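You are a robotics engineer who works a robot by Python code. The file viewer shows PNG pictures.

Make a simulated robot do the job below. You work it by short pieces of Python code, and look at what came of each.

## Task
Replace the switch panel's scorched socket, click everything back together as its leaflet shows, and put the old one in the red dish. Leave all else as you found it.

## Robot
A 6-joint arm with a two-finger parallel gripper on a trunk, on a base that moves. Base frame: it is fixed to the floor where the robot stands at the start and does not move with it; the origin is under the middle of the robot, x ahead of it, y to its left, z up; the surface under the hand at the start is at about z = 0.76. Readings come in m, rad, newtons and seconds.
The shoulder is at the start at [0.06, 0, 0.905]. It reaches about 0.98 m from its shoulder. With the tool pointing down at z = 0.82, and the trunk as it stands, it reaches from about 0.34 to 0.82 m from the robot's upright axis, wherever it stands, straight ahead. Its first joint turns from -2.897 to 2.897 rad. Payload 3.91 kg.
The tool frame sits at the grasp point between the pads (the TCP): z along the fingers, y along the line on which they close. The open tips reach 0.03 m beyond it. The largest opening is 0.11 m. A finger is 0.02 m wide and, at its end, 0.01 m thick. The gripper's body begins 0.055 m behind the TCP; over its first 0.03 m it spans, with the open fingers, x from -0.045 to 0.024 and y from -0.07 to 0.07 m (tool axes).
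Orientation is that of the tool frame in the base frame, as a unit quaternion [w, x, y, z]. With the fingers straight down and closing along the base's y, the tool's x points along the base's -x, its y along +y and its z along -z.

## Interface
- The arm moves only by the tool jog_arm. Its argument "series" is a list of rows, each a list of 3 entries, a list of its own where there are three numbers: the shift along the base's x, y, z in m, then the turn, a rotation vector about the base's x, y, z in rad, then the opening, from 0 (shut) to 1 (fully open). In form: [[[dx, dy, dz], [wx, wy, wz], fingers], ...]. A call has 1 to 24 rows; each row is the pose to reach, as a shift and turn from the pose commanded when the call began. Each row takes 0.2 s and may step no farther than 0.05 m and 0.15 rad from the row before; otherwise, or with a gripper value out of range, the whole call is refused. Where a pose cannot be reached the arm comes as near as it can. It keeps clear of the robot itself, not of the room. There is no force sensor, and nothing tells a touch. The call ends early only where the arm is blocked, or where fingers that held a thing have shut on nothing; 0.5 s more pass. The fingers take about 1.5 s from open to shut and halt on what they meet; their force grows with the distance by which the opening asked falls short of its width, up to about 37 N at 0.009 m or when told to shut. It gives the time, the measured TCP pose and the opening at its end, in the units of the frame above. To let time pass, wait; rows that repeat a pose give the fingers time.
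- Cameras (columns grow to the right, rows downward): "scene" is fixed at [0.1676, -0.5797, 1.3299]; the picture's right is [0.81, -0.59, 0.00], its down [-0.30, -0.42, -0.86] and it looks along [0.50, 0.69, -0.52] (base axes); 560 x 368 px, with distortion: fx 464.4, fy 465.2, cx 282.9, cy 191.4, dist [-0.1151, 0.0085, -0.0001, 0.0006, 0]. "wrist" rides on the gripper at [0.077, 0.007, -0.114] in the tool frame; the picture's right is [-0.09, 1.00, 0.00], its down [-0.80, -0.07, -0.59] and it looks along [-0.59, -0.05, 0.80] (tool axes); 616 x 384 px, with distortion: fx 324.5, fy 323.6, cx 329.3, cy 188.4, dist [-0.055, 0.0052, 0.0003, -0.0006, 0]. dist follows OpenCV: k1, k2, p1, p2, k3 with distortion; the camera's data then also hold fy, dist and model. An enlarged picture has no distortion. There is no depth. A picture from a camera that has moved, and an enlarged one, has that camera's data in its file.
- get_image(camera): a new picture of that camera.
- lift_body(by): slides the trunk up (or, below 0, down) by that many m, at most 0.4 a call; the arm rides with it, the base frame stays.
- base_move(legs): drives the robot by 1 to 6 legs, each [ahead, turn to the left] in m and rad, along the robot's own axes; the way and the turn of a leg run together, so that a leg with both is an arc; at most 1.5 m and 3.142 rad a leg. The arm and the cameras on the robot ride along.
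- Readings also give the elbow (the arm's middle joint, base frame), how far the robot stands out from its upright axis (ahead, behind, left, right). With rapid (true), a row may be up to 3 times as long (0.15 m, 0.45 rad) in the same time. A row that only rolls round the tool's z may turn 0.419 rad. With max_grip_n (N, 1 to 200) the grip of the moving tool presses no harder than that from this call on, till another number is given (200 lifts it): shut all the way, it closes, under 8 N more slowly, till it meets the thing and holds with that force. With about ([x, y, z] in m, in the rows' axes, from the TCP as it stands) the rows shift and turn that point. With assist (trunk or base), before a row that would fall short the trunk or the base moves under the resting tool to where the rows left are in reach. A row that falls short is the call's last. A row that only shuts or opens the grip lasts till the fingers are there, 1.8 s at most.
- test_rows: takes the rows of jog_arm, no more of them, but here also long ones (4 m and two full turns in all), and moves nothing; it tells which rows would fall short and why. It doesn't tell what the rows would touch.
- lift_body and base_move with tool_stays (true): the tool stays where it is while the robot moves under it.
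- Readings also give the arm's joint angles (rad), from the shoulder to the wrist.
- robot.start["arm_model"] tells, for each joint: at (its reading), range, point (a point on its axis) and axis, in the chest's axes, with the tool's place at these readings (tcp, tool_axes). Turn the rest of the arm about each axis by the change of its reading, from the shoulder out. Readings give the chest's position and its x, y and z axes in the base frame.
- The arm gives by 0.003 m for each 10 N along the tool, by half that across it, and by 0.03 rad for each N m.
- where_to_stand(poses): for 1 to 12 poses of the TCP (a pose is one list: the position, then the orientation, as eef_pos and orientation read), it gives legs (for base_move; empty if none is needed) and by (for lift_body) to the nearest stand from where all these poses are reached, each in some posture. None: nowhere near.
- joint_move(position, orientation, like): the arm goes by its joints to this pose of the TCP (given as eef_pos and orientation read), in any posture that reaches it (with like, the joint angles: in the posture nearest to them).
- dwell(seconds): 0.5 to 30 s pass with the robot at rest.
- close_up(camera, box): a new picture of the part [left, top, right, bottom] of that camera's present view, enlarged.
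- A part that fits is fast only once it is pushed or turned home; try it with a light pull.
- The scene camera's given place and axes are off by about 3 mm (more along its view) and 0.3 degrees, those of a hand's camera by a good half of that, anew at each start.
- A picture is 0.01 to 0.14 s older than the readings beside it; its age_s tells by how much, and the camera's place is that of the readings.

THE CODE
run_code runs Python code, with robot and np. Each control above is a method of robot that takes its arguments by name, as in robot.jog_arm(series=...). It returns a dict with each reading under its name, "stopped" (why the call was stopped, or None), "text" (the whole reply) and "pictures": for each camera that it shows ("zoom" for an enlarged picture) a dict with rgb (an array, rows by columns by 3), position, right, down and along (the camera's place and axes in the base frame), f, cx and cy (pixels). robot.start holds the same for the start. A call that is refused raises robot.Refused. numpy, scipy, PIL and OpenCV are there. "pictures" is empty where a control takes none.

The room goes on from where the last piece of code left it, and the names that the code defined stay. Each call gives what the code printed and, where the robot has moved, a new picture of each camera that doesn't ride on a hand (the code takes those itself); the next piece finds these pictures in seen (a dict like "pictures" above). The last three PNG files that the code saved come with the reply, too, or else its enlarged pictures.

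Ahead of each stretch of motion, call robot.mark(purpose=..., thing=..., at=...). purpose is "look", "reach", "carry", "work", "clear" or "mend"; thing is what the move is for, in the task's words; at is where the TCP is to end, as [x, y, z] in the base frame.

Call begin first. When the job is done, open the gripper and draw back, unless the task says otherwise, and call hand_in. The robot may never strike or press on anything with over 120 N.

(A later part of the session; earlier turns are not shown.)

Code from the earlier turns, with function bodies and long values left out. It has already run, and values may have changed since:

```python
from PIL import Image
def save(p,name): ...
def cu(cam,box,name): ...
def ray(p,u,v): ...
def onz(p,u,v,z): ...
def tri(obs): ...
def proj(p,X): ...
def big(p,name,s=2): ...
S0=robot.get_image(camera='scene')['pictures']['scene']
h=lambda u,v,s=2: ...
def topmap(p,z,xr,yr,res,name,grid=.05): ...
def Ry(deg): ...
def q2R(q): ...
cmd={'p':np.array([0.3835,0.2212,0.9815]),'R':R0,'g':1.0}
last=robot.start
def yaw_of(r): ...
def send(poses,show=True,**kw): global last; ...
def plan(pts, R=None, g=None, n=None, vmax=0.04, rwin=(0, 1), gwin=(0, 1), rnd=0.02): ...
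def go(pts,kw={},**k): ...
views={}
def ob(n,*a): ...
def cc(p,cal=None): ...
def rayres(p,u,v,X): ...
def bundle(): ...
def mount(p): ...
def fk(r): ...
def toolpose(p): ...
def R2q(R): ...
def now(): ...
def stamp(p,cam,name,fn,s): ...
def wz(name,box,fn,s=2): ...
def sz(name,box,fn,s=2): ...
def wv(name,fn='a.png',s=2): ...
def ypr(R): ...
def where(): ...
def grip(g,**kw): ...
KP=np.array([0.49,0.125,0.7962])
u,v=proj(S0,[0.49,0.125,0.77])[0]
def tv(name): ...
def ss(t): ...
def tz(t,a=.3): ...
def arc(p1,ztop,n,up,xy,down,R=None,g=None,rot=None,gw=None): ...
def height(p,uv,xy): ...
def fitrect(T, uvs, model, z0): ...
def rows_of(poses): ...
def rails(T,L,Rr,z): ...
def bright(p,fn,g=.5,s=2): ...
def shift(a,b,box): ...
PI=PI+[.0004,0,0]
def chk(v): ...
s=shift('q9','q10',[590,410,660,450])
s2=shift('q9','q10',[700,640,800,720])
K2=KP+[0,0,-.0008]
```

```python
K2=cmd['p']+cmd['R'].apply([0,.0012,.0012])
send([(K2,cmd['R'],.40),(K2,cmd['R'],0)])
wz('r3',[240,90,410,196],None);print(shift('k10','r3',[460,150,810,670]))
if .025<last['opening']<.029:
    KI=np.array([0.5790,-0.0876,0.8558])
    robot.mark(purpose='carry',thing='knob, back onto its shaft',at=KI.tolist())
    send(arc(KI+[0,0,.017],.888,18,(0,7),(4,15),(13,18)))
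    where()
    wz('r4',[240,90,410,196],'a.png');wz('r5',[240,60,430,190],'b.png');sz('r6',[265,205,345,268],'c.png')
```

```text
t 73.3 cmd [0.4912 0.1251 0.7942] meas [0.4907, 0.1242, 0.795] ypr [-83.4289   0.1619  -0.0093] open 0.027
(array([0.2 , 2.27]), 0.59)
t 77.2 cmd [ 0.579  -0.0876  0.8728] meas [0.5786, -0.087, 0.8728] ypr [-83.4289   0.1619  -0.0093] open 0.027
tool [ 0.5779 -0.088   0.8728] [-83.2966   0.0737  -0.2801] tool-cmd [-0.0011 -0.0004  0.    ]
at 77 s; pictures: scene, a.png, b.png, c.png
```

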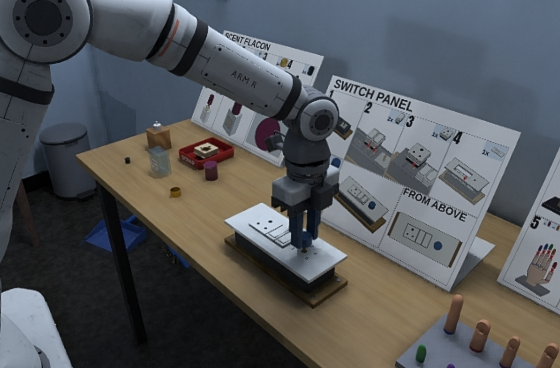

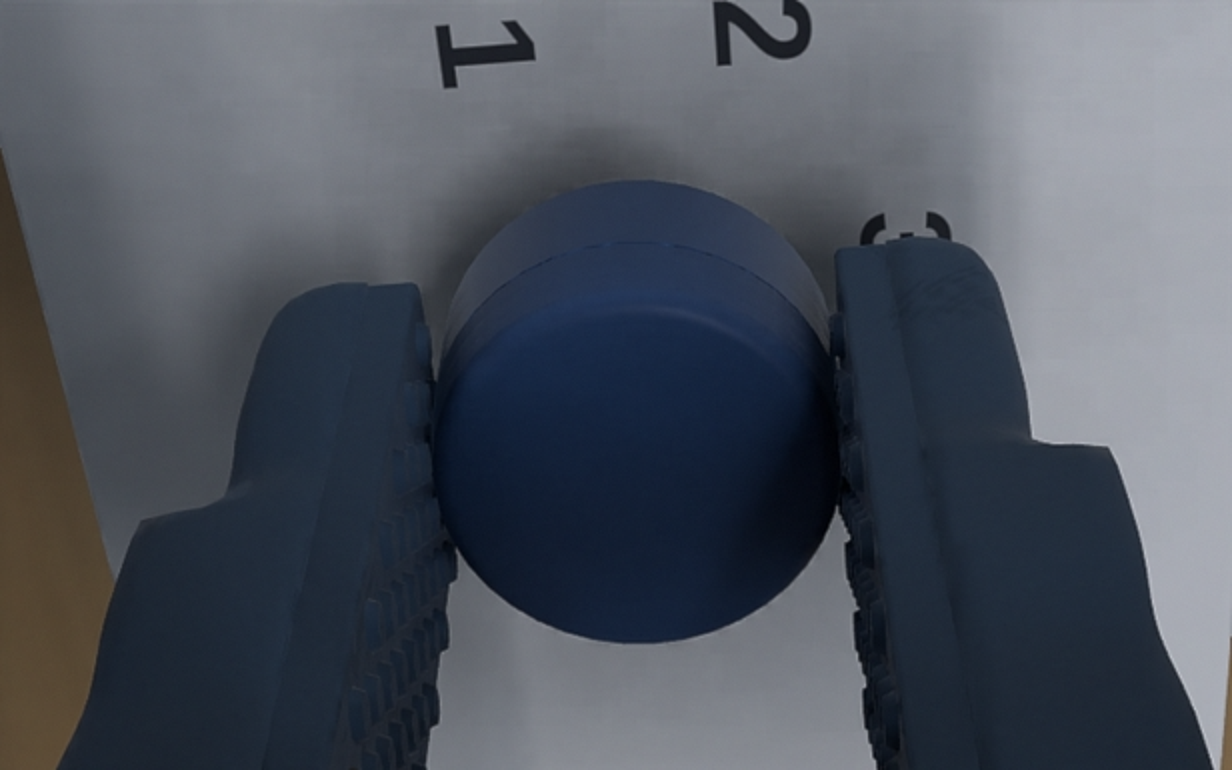

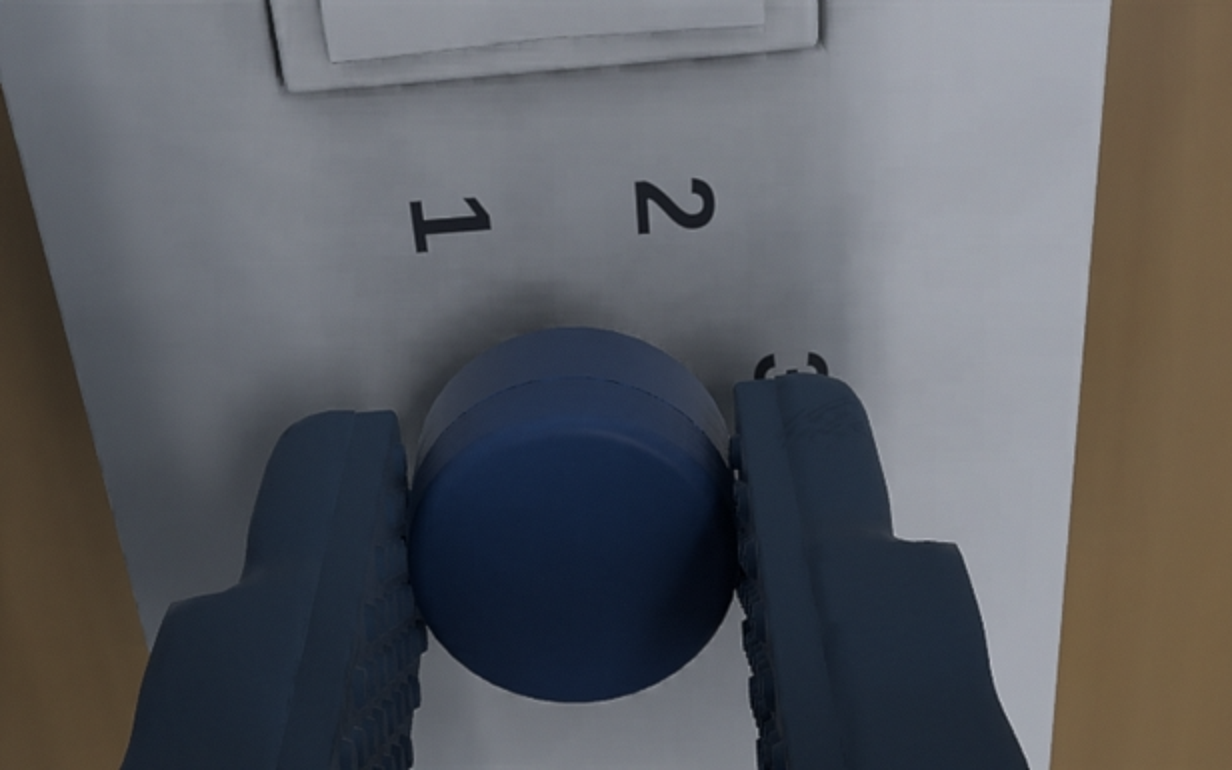

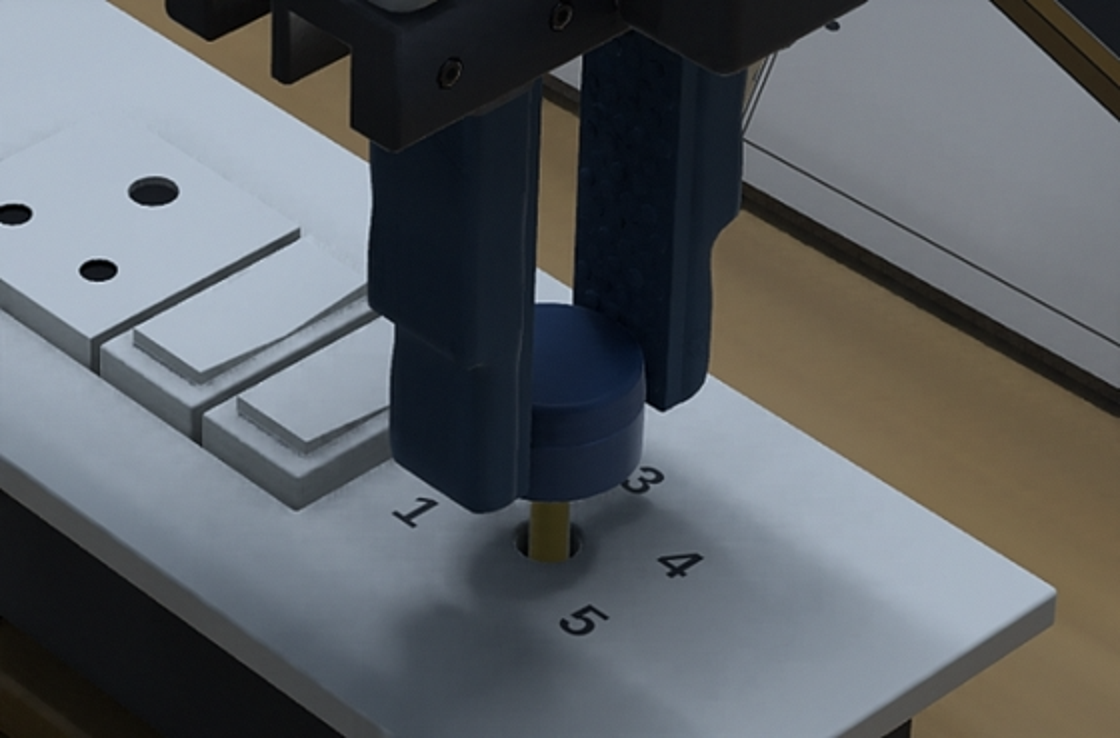

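```python
T6=tv('k6');zp=.0355
M6=np.array([onz(T6,*h(*a),zp) for a in[(410,107),(420,174),(520,142),(483,102),(712,80),(717,148)]])
T=tv('r4')
for dz in(.016,.017,.018):
    E=np.array([onz(T,*h(*a),zp+dz) for a in[(434,26),(443,88),(536,59),(502,22),(713,2),(717,66)]]);print(dz,(E-M6).mean(0))
T8=tv('k8')
E=np.array([onz(T8,*h(*a),zp+.035) for a in[(418,146),(425,194),(494,171),(468,142),(626,126),(629,176)]]);print('lifted',(E-M6).mean(0))
# knob edge and finger corners in the scene camera, now and when seated
big(views['k7'],'a.png');sz('r7',[265,215,345,268],'b.png')
```

```text
0.016 [-0.0003  0.0003  0.016 ]
0.017 [-0.0007  0.0002  0.017 ]
0.018 [-0.0011  0.0002  0.018 ]
lifted [-0.0016 -0.0004  0.035 ]
at 77 s; pictures: a.png, b.png
```

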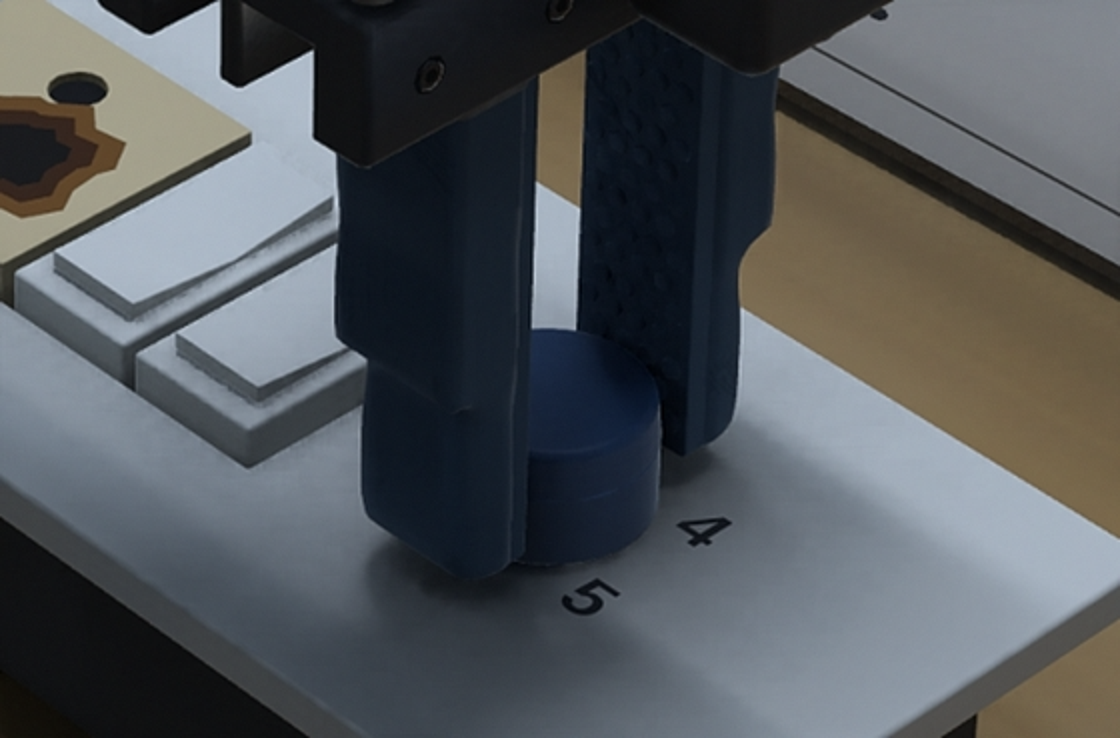

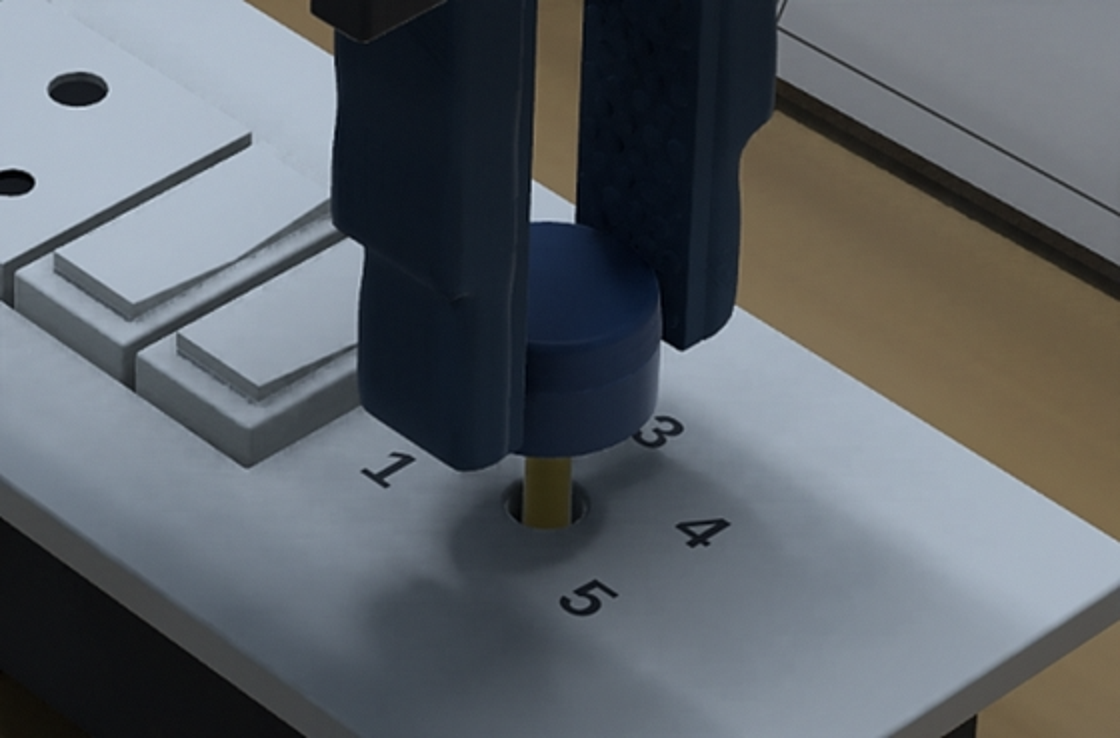

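```python
a=onz(cc('k7'),*h(683,456),.826)
for dz in(.016,.0165,.017):print(onz(cc('r7'),*h(682.5,350),.826+dz)-a)
KI=KI+[.0004,-.0002,0]
robot.mark(purpose='carry',thing='knob, back onto its shaft',at=KI.tolist())
send([(KI+[0,0,z],cmd['R'],0) for z in(.0155,.013,.0105,.008,.006)])
where()
wz('r8',[240,90,410,196],'a.png');sz('r9',[265,215,345,268],'b.png')
```

```text
[0.0001 0.0011 0.016 ]
[-0.0004  0.0006  0.0165]
[-0.0008  0.0001  0.017 ]
t 78.6 cmd [ 0.5794 -0.0878  0.8618] meas [0.5795, -0.0878, 0.862] ypr [-83.4289   0.1619  -0.0093] open 0.027
tool [ 0.5785 -0.088   0.863 ] [-83.3065   0.0146  -0.1716] tool-cmd [-0.0009 -0.0002  0.0012]
at 79 s; pictures: scene, a.png, b.png
```

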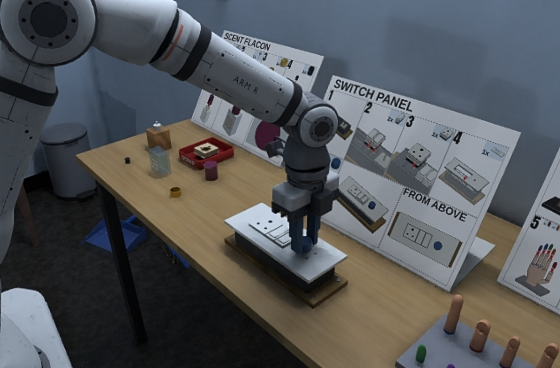

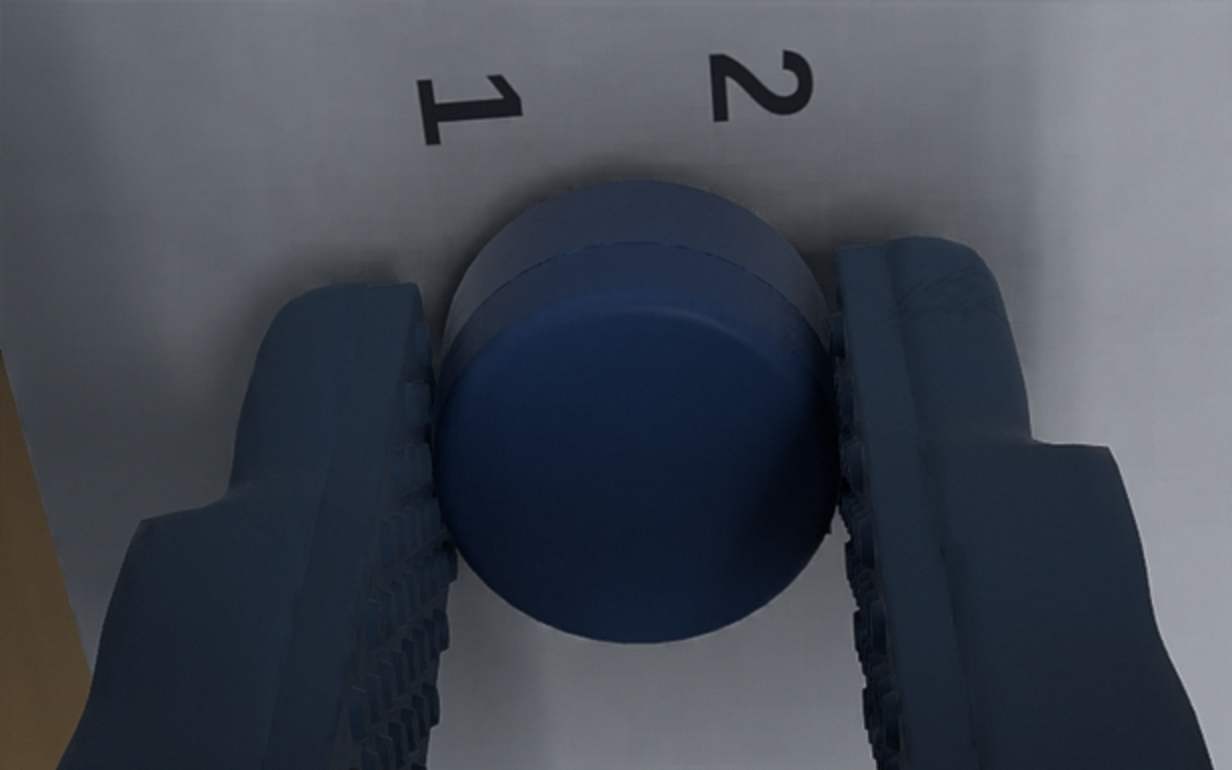

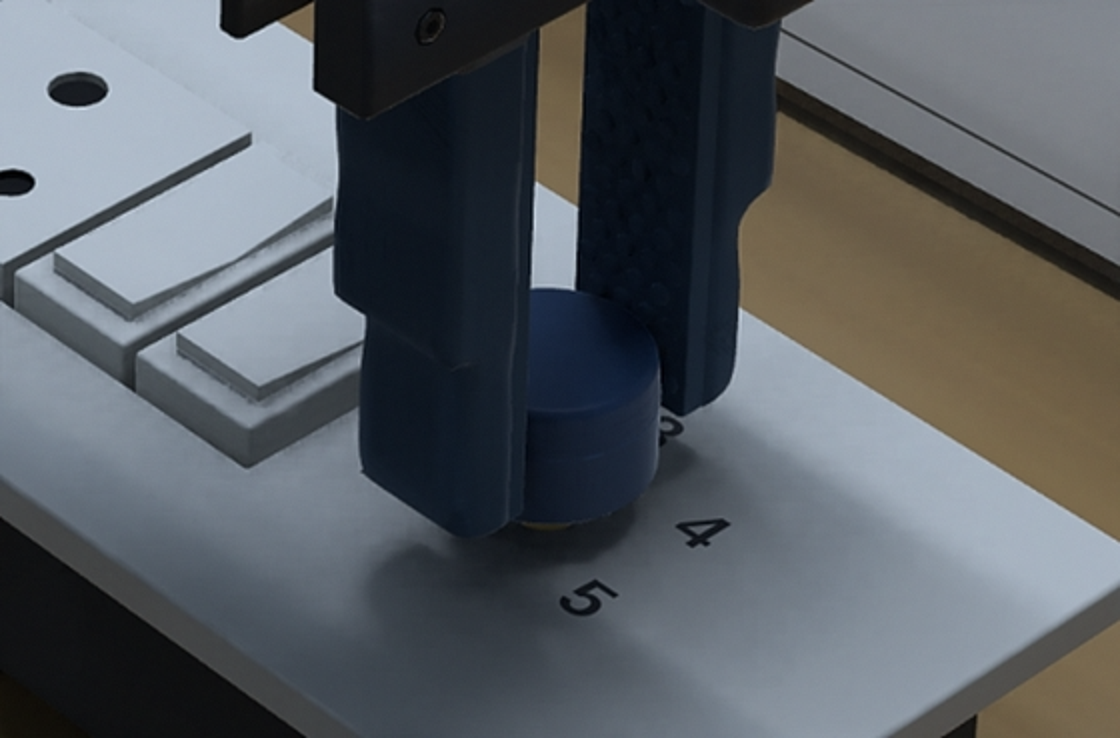

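```python
robot.mark(purpose='work',thing='knob: press it home',at=KI.tolist())
send([(KI+[0,0,z],cmd['R'],0) for z in(.004,.001,-.002,-.005,-.0068)])
where()
wz('r10',[240,90,410,196],'a.png');sz('r11',[265,215,345,268],'b.png')
print(shift('k7','r11',[530,440,670,590]),shift('k6','r10',[390,60,840,176]))
```

```text
t 79.8 cmd [ 0.5794 -0.0878  0.849 ] meas [0.5795, -0.0878, 0.8565] ypr [-83.5144   0.0763  -0.0855] open 0.027
tool [ 0.5793 -0.0887  0.8571] [-83.4184  -0.1134  -0.1333] tool-cmd [-0.0001 -0.0009  0.0081]
(array([-0.78,  2.01]), 0.91) (array([-1.12,  3.53]), 0.93)
at 80 s; pictures: scene, a.png, b.png
```

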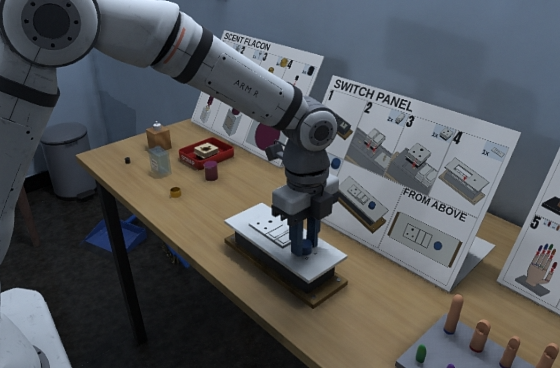

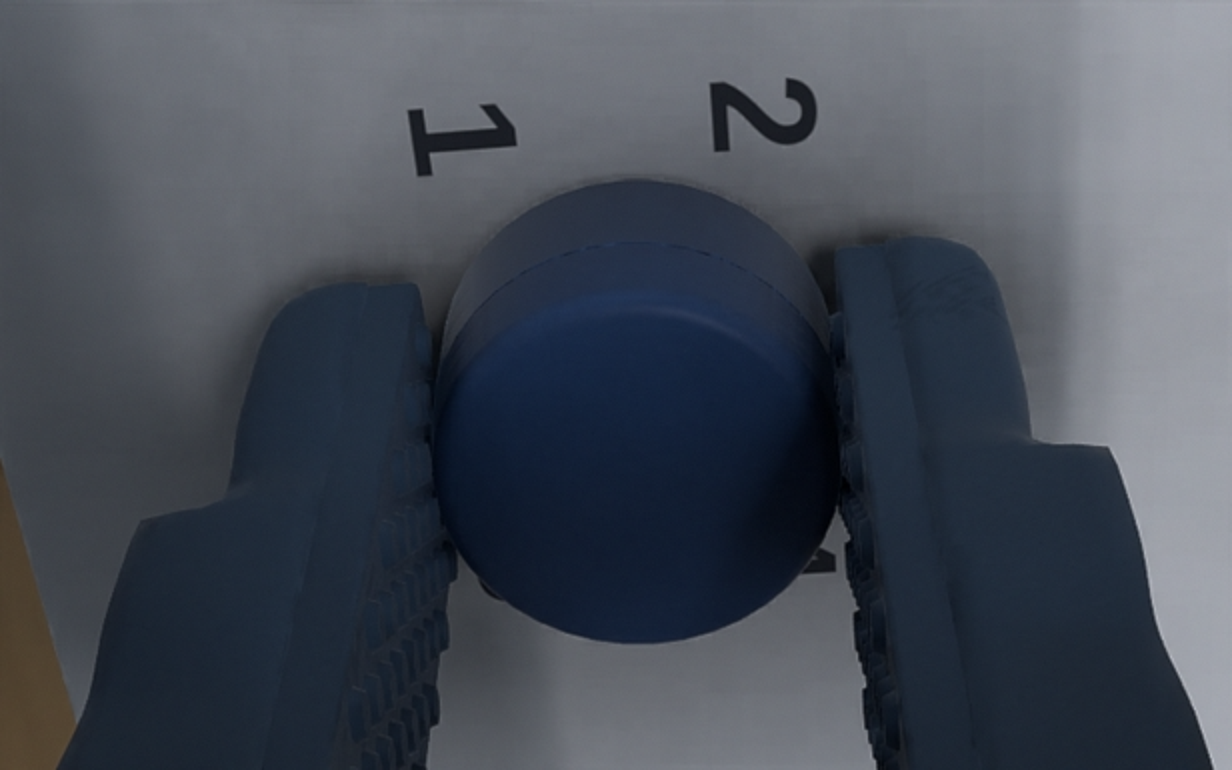

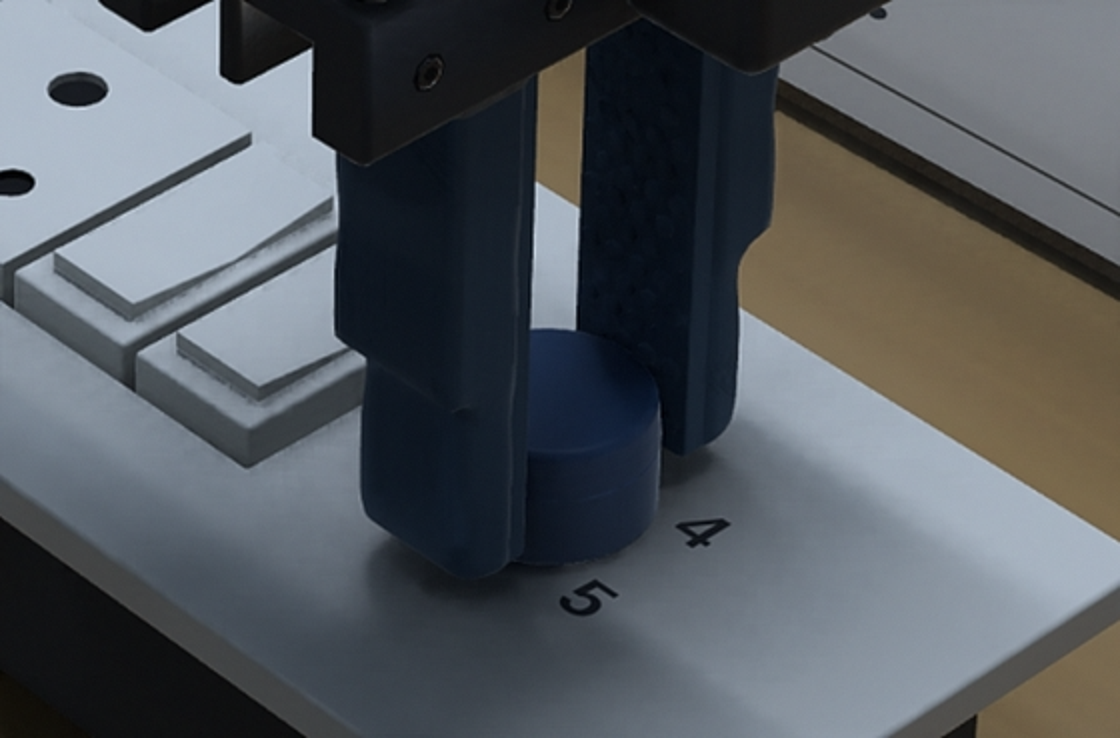

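```python
robot.mark(purpose='work',thing='knob: check with a light pull',at=(KI+[0,0,.0015]).tolist())
send([(KI+[0,0,z],cmd['R'],0) for z in(-.003,0,.0015)])
wz('r12',[240,90,410,196],None);sz('r13',[265,215,345,268],'a.png')
s=shift('r10','r12',[390,60,840,176]);print(s,shift('r11','r13',[380,30,480,120]))
if abs(s[0][1])<2:
    robot.mark(purpose='clear',thing='knob',at=(cmd['p']+[0,0,.06]).tolist())
    grip(.45)
    wz('r14',[240,90,410,196],'b.png');sz('r15',[265,215,345,268],'c.png');print(shift('r12','r14',[390,60,840,176]),shift('r13','r15',[380,20,480,120]),shift('k5','r15',[480,300,670,480]))
```

```text
t 80.6 cmd [ 0.5794 -0.0878  0.8573] meas [0.5795, -0.0878, 0.8565] ypr [-83.3527  -0.0094  -0.1618] open 0.027
(array([1.13, 0.07]), 0.96) (array([-0.14,  1.36]), 0.87)
t 81.4 cmd [ 0.5794 -0.0878  0.8573] meas [0.5788, -0.0885, 0.8579] ypr [-83.5146  -0.0855  -0.0763] open 0.05
(array([ 8.64, -1.54]), 0.93) (array([ -9.73, -12.58]), 0.46) (array([ 1.01, -0.38]), 0.43)
at 81 s; pictures: scene, a.png, b.png, c.png
```

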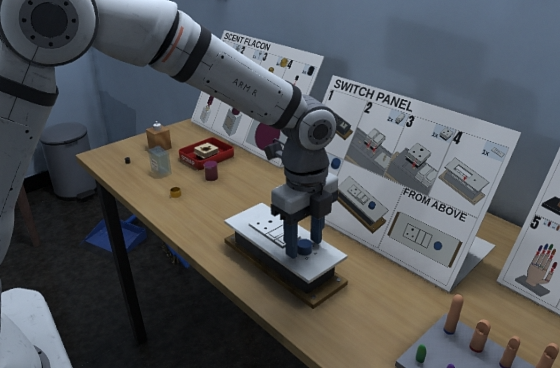

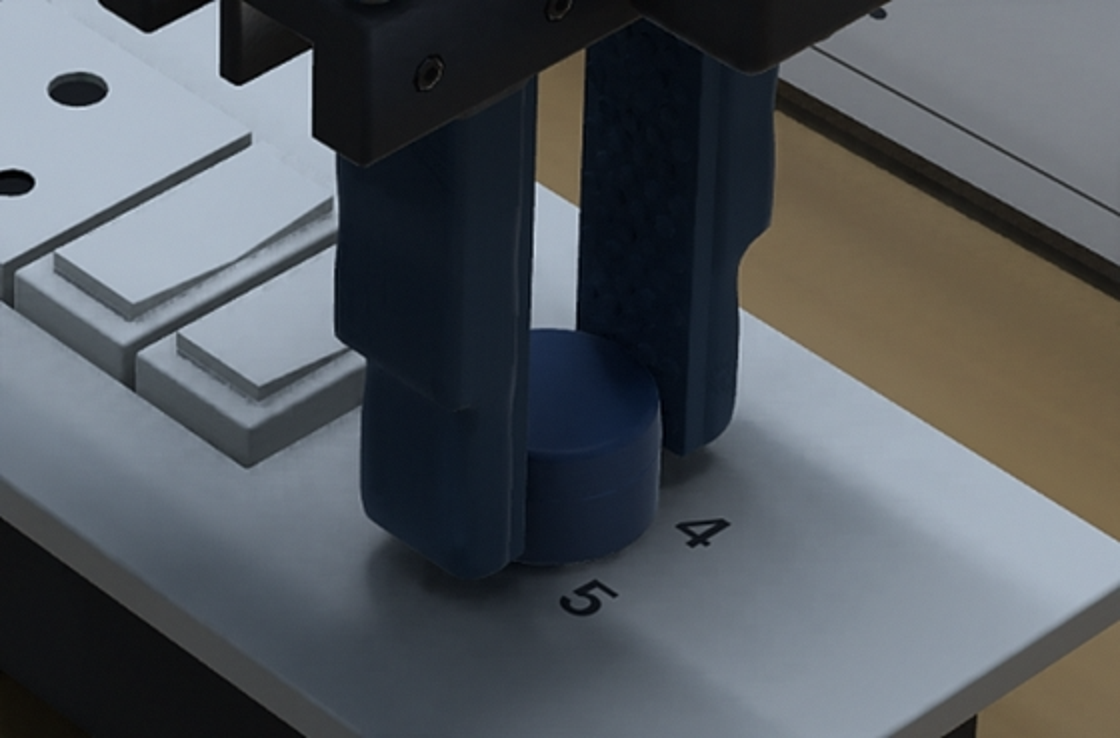

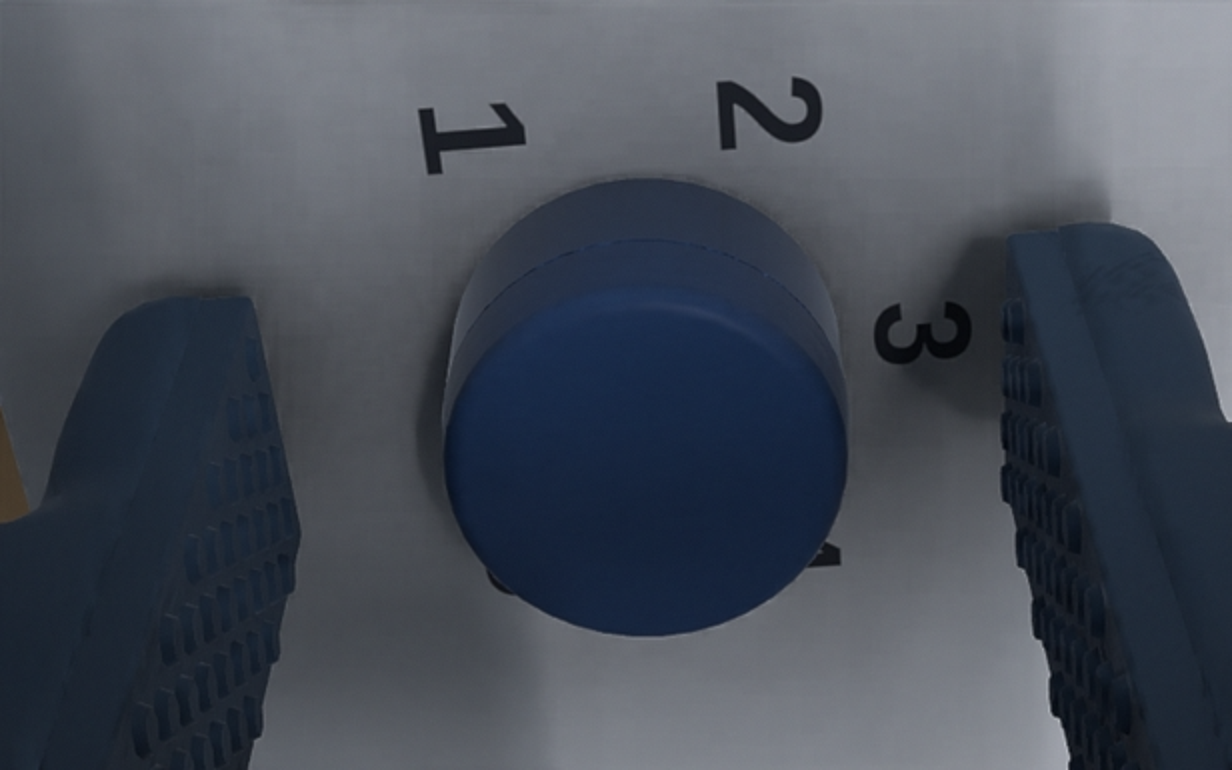

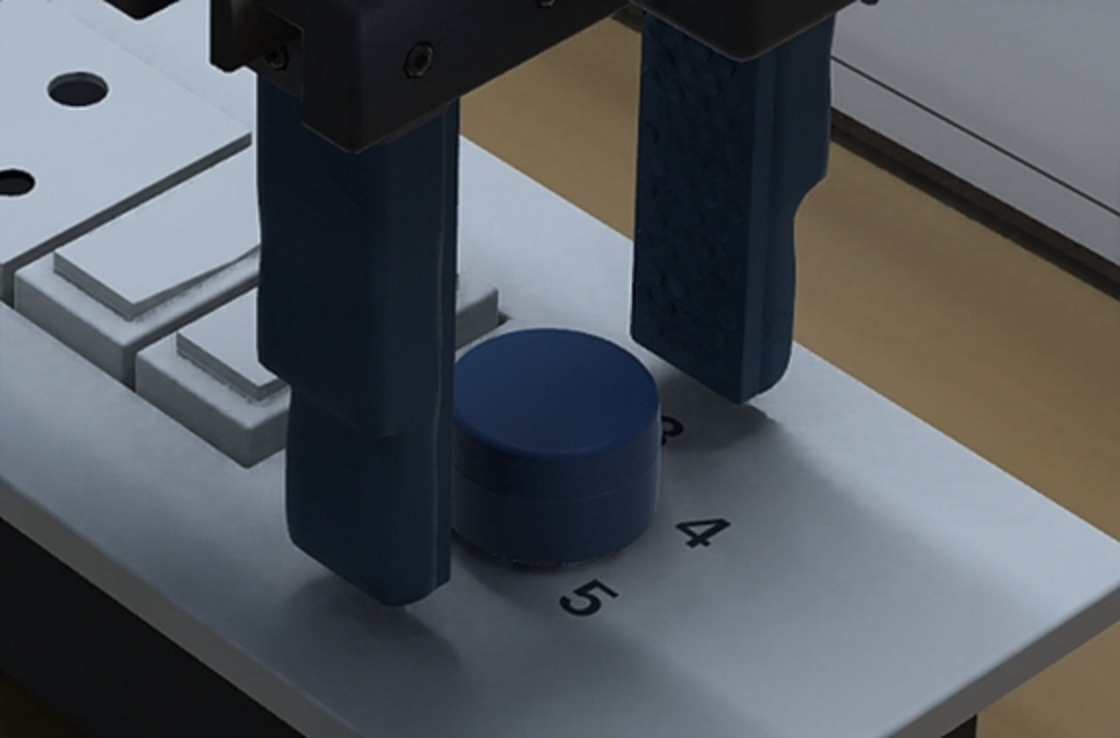

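```python
END=np.array([0.52,0.0,0.99])
robot.mark(purpose='clear',thing='switch panel',at=END.tolist())
send(arc(END,.99,10,(0,10),(2,10),(9,10),g=1,gw=(2,9)))
sz('f1',[205,195,365,310],'a.png');sz('f2',[115,110,260,210],'b.png')
S1=robot.get_image(camera='scene')['pictures']['scene']
Image.fromarray(np.vstack([S0['rgb'],S1['rgb']])).resize((840,1104),Image.BICUBIC).save('c.png')
```

```text
t 83.8 cmd [0.52 0.   0.99] meas [0.5187, -0.0011, 0.9911] ypr [-83.4292  -0.0949  -0.2382] open 0.1099
at 84 s; pictures: scene, a.png, b.png, c.png
```

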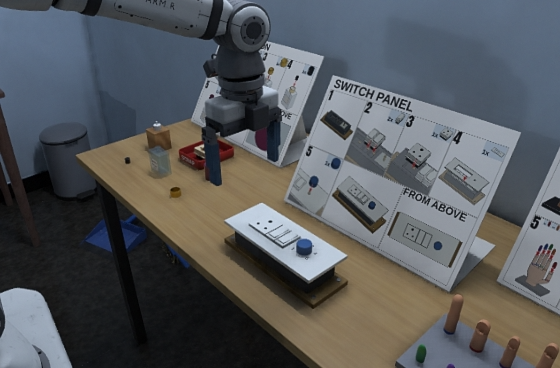

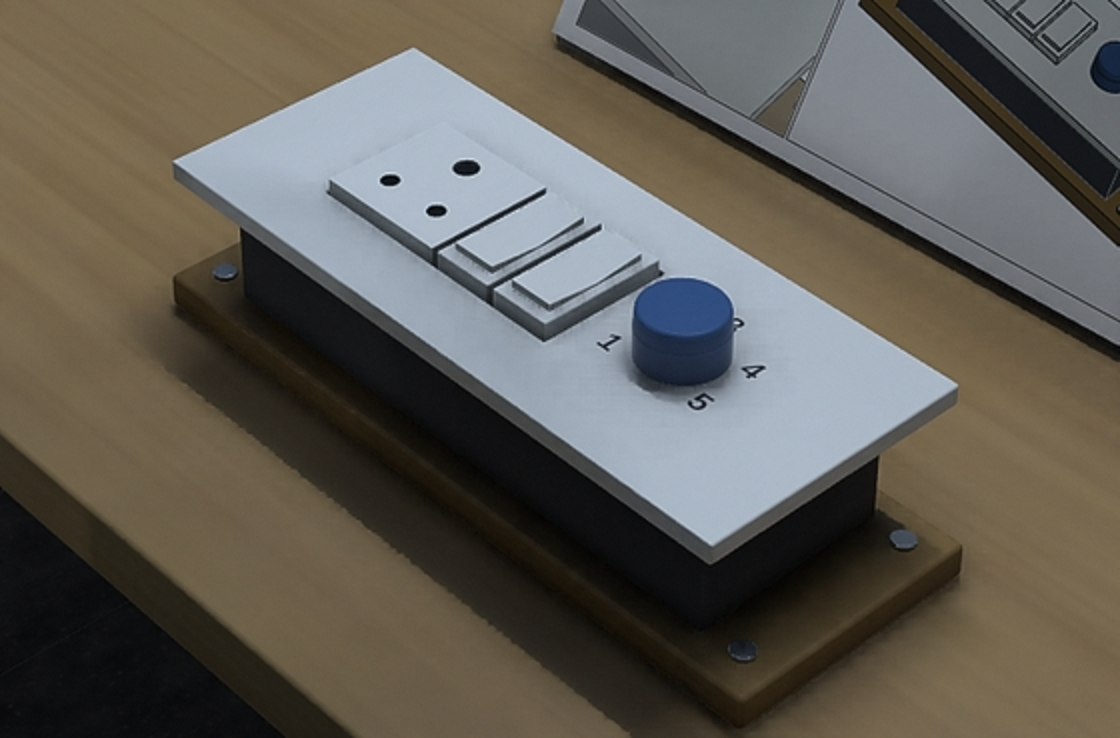

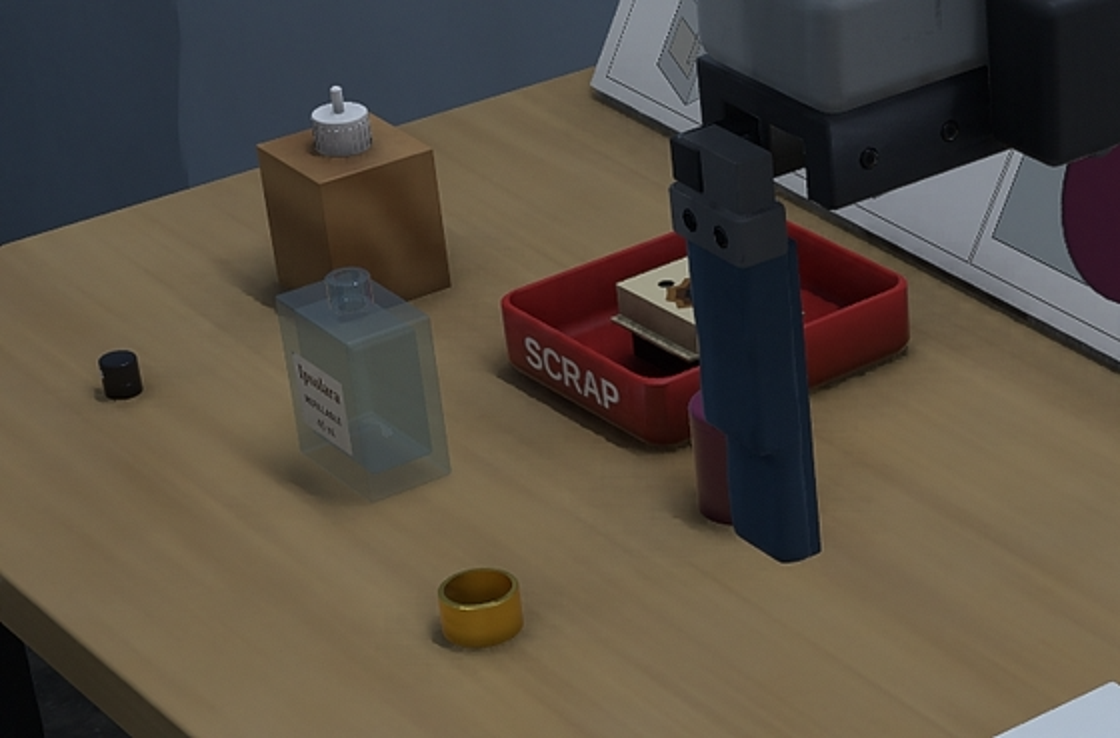

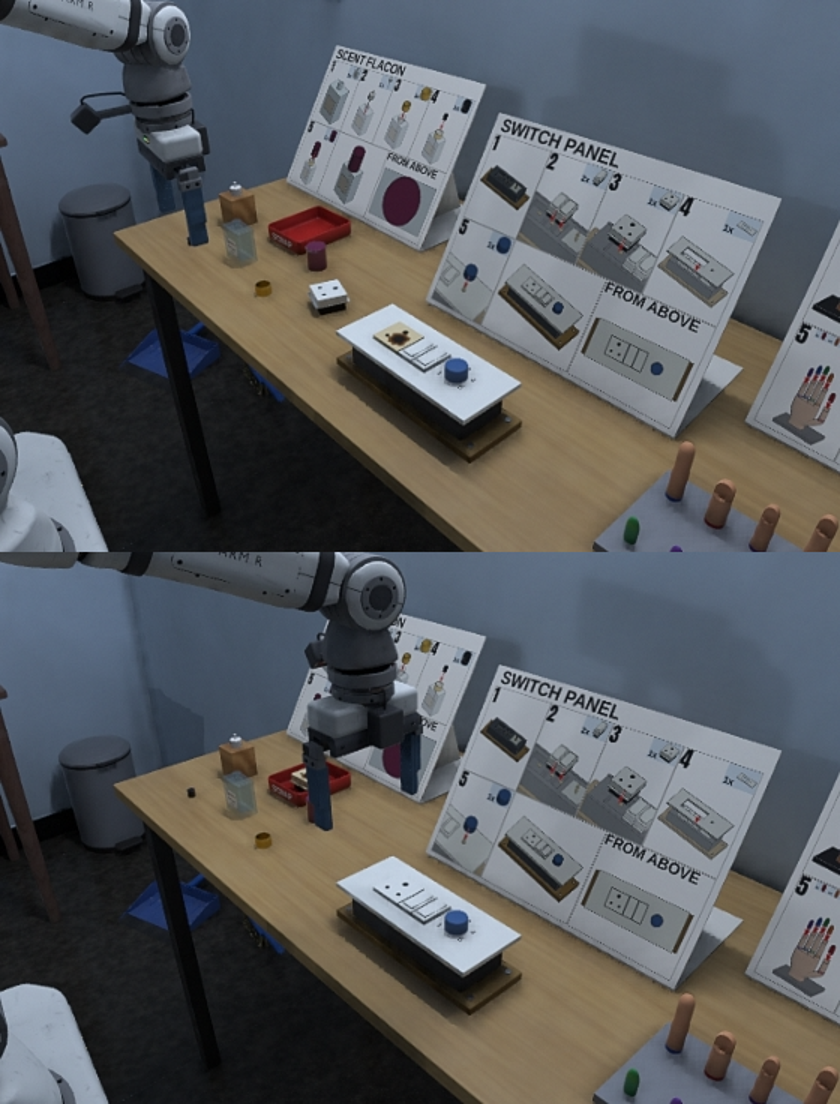

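Request:
hand_in()

```text
Handed in.
```

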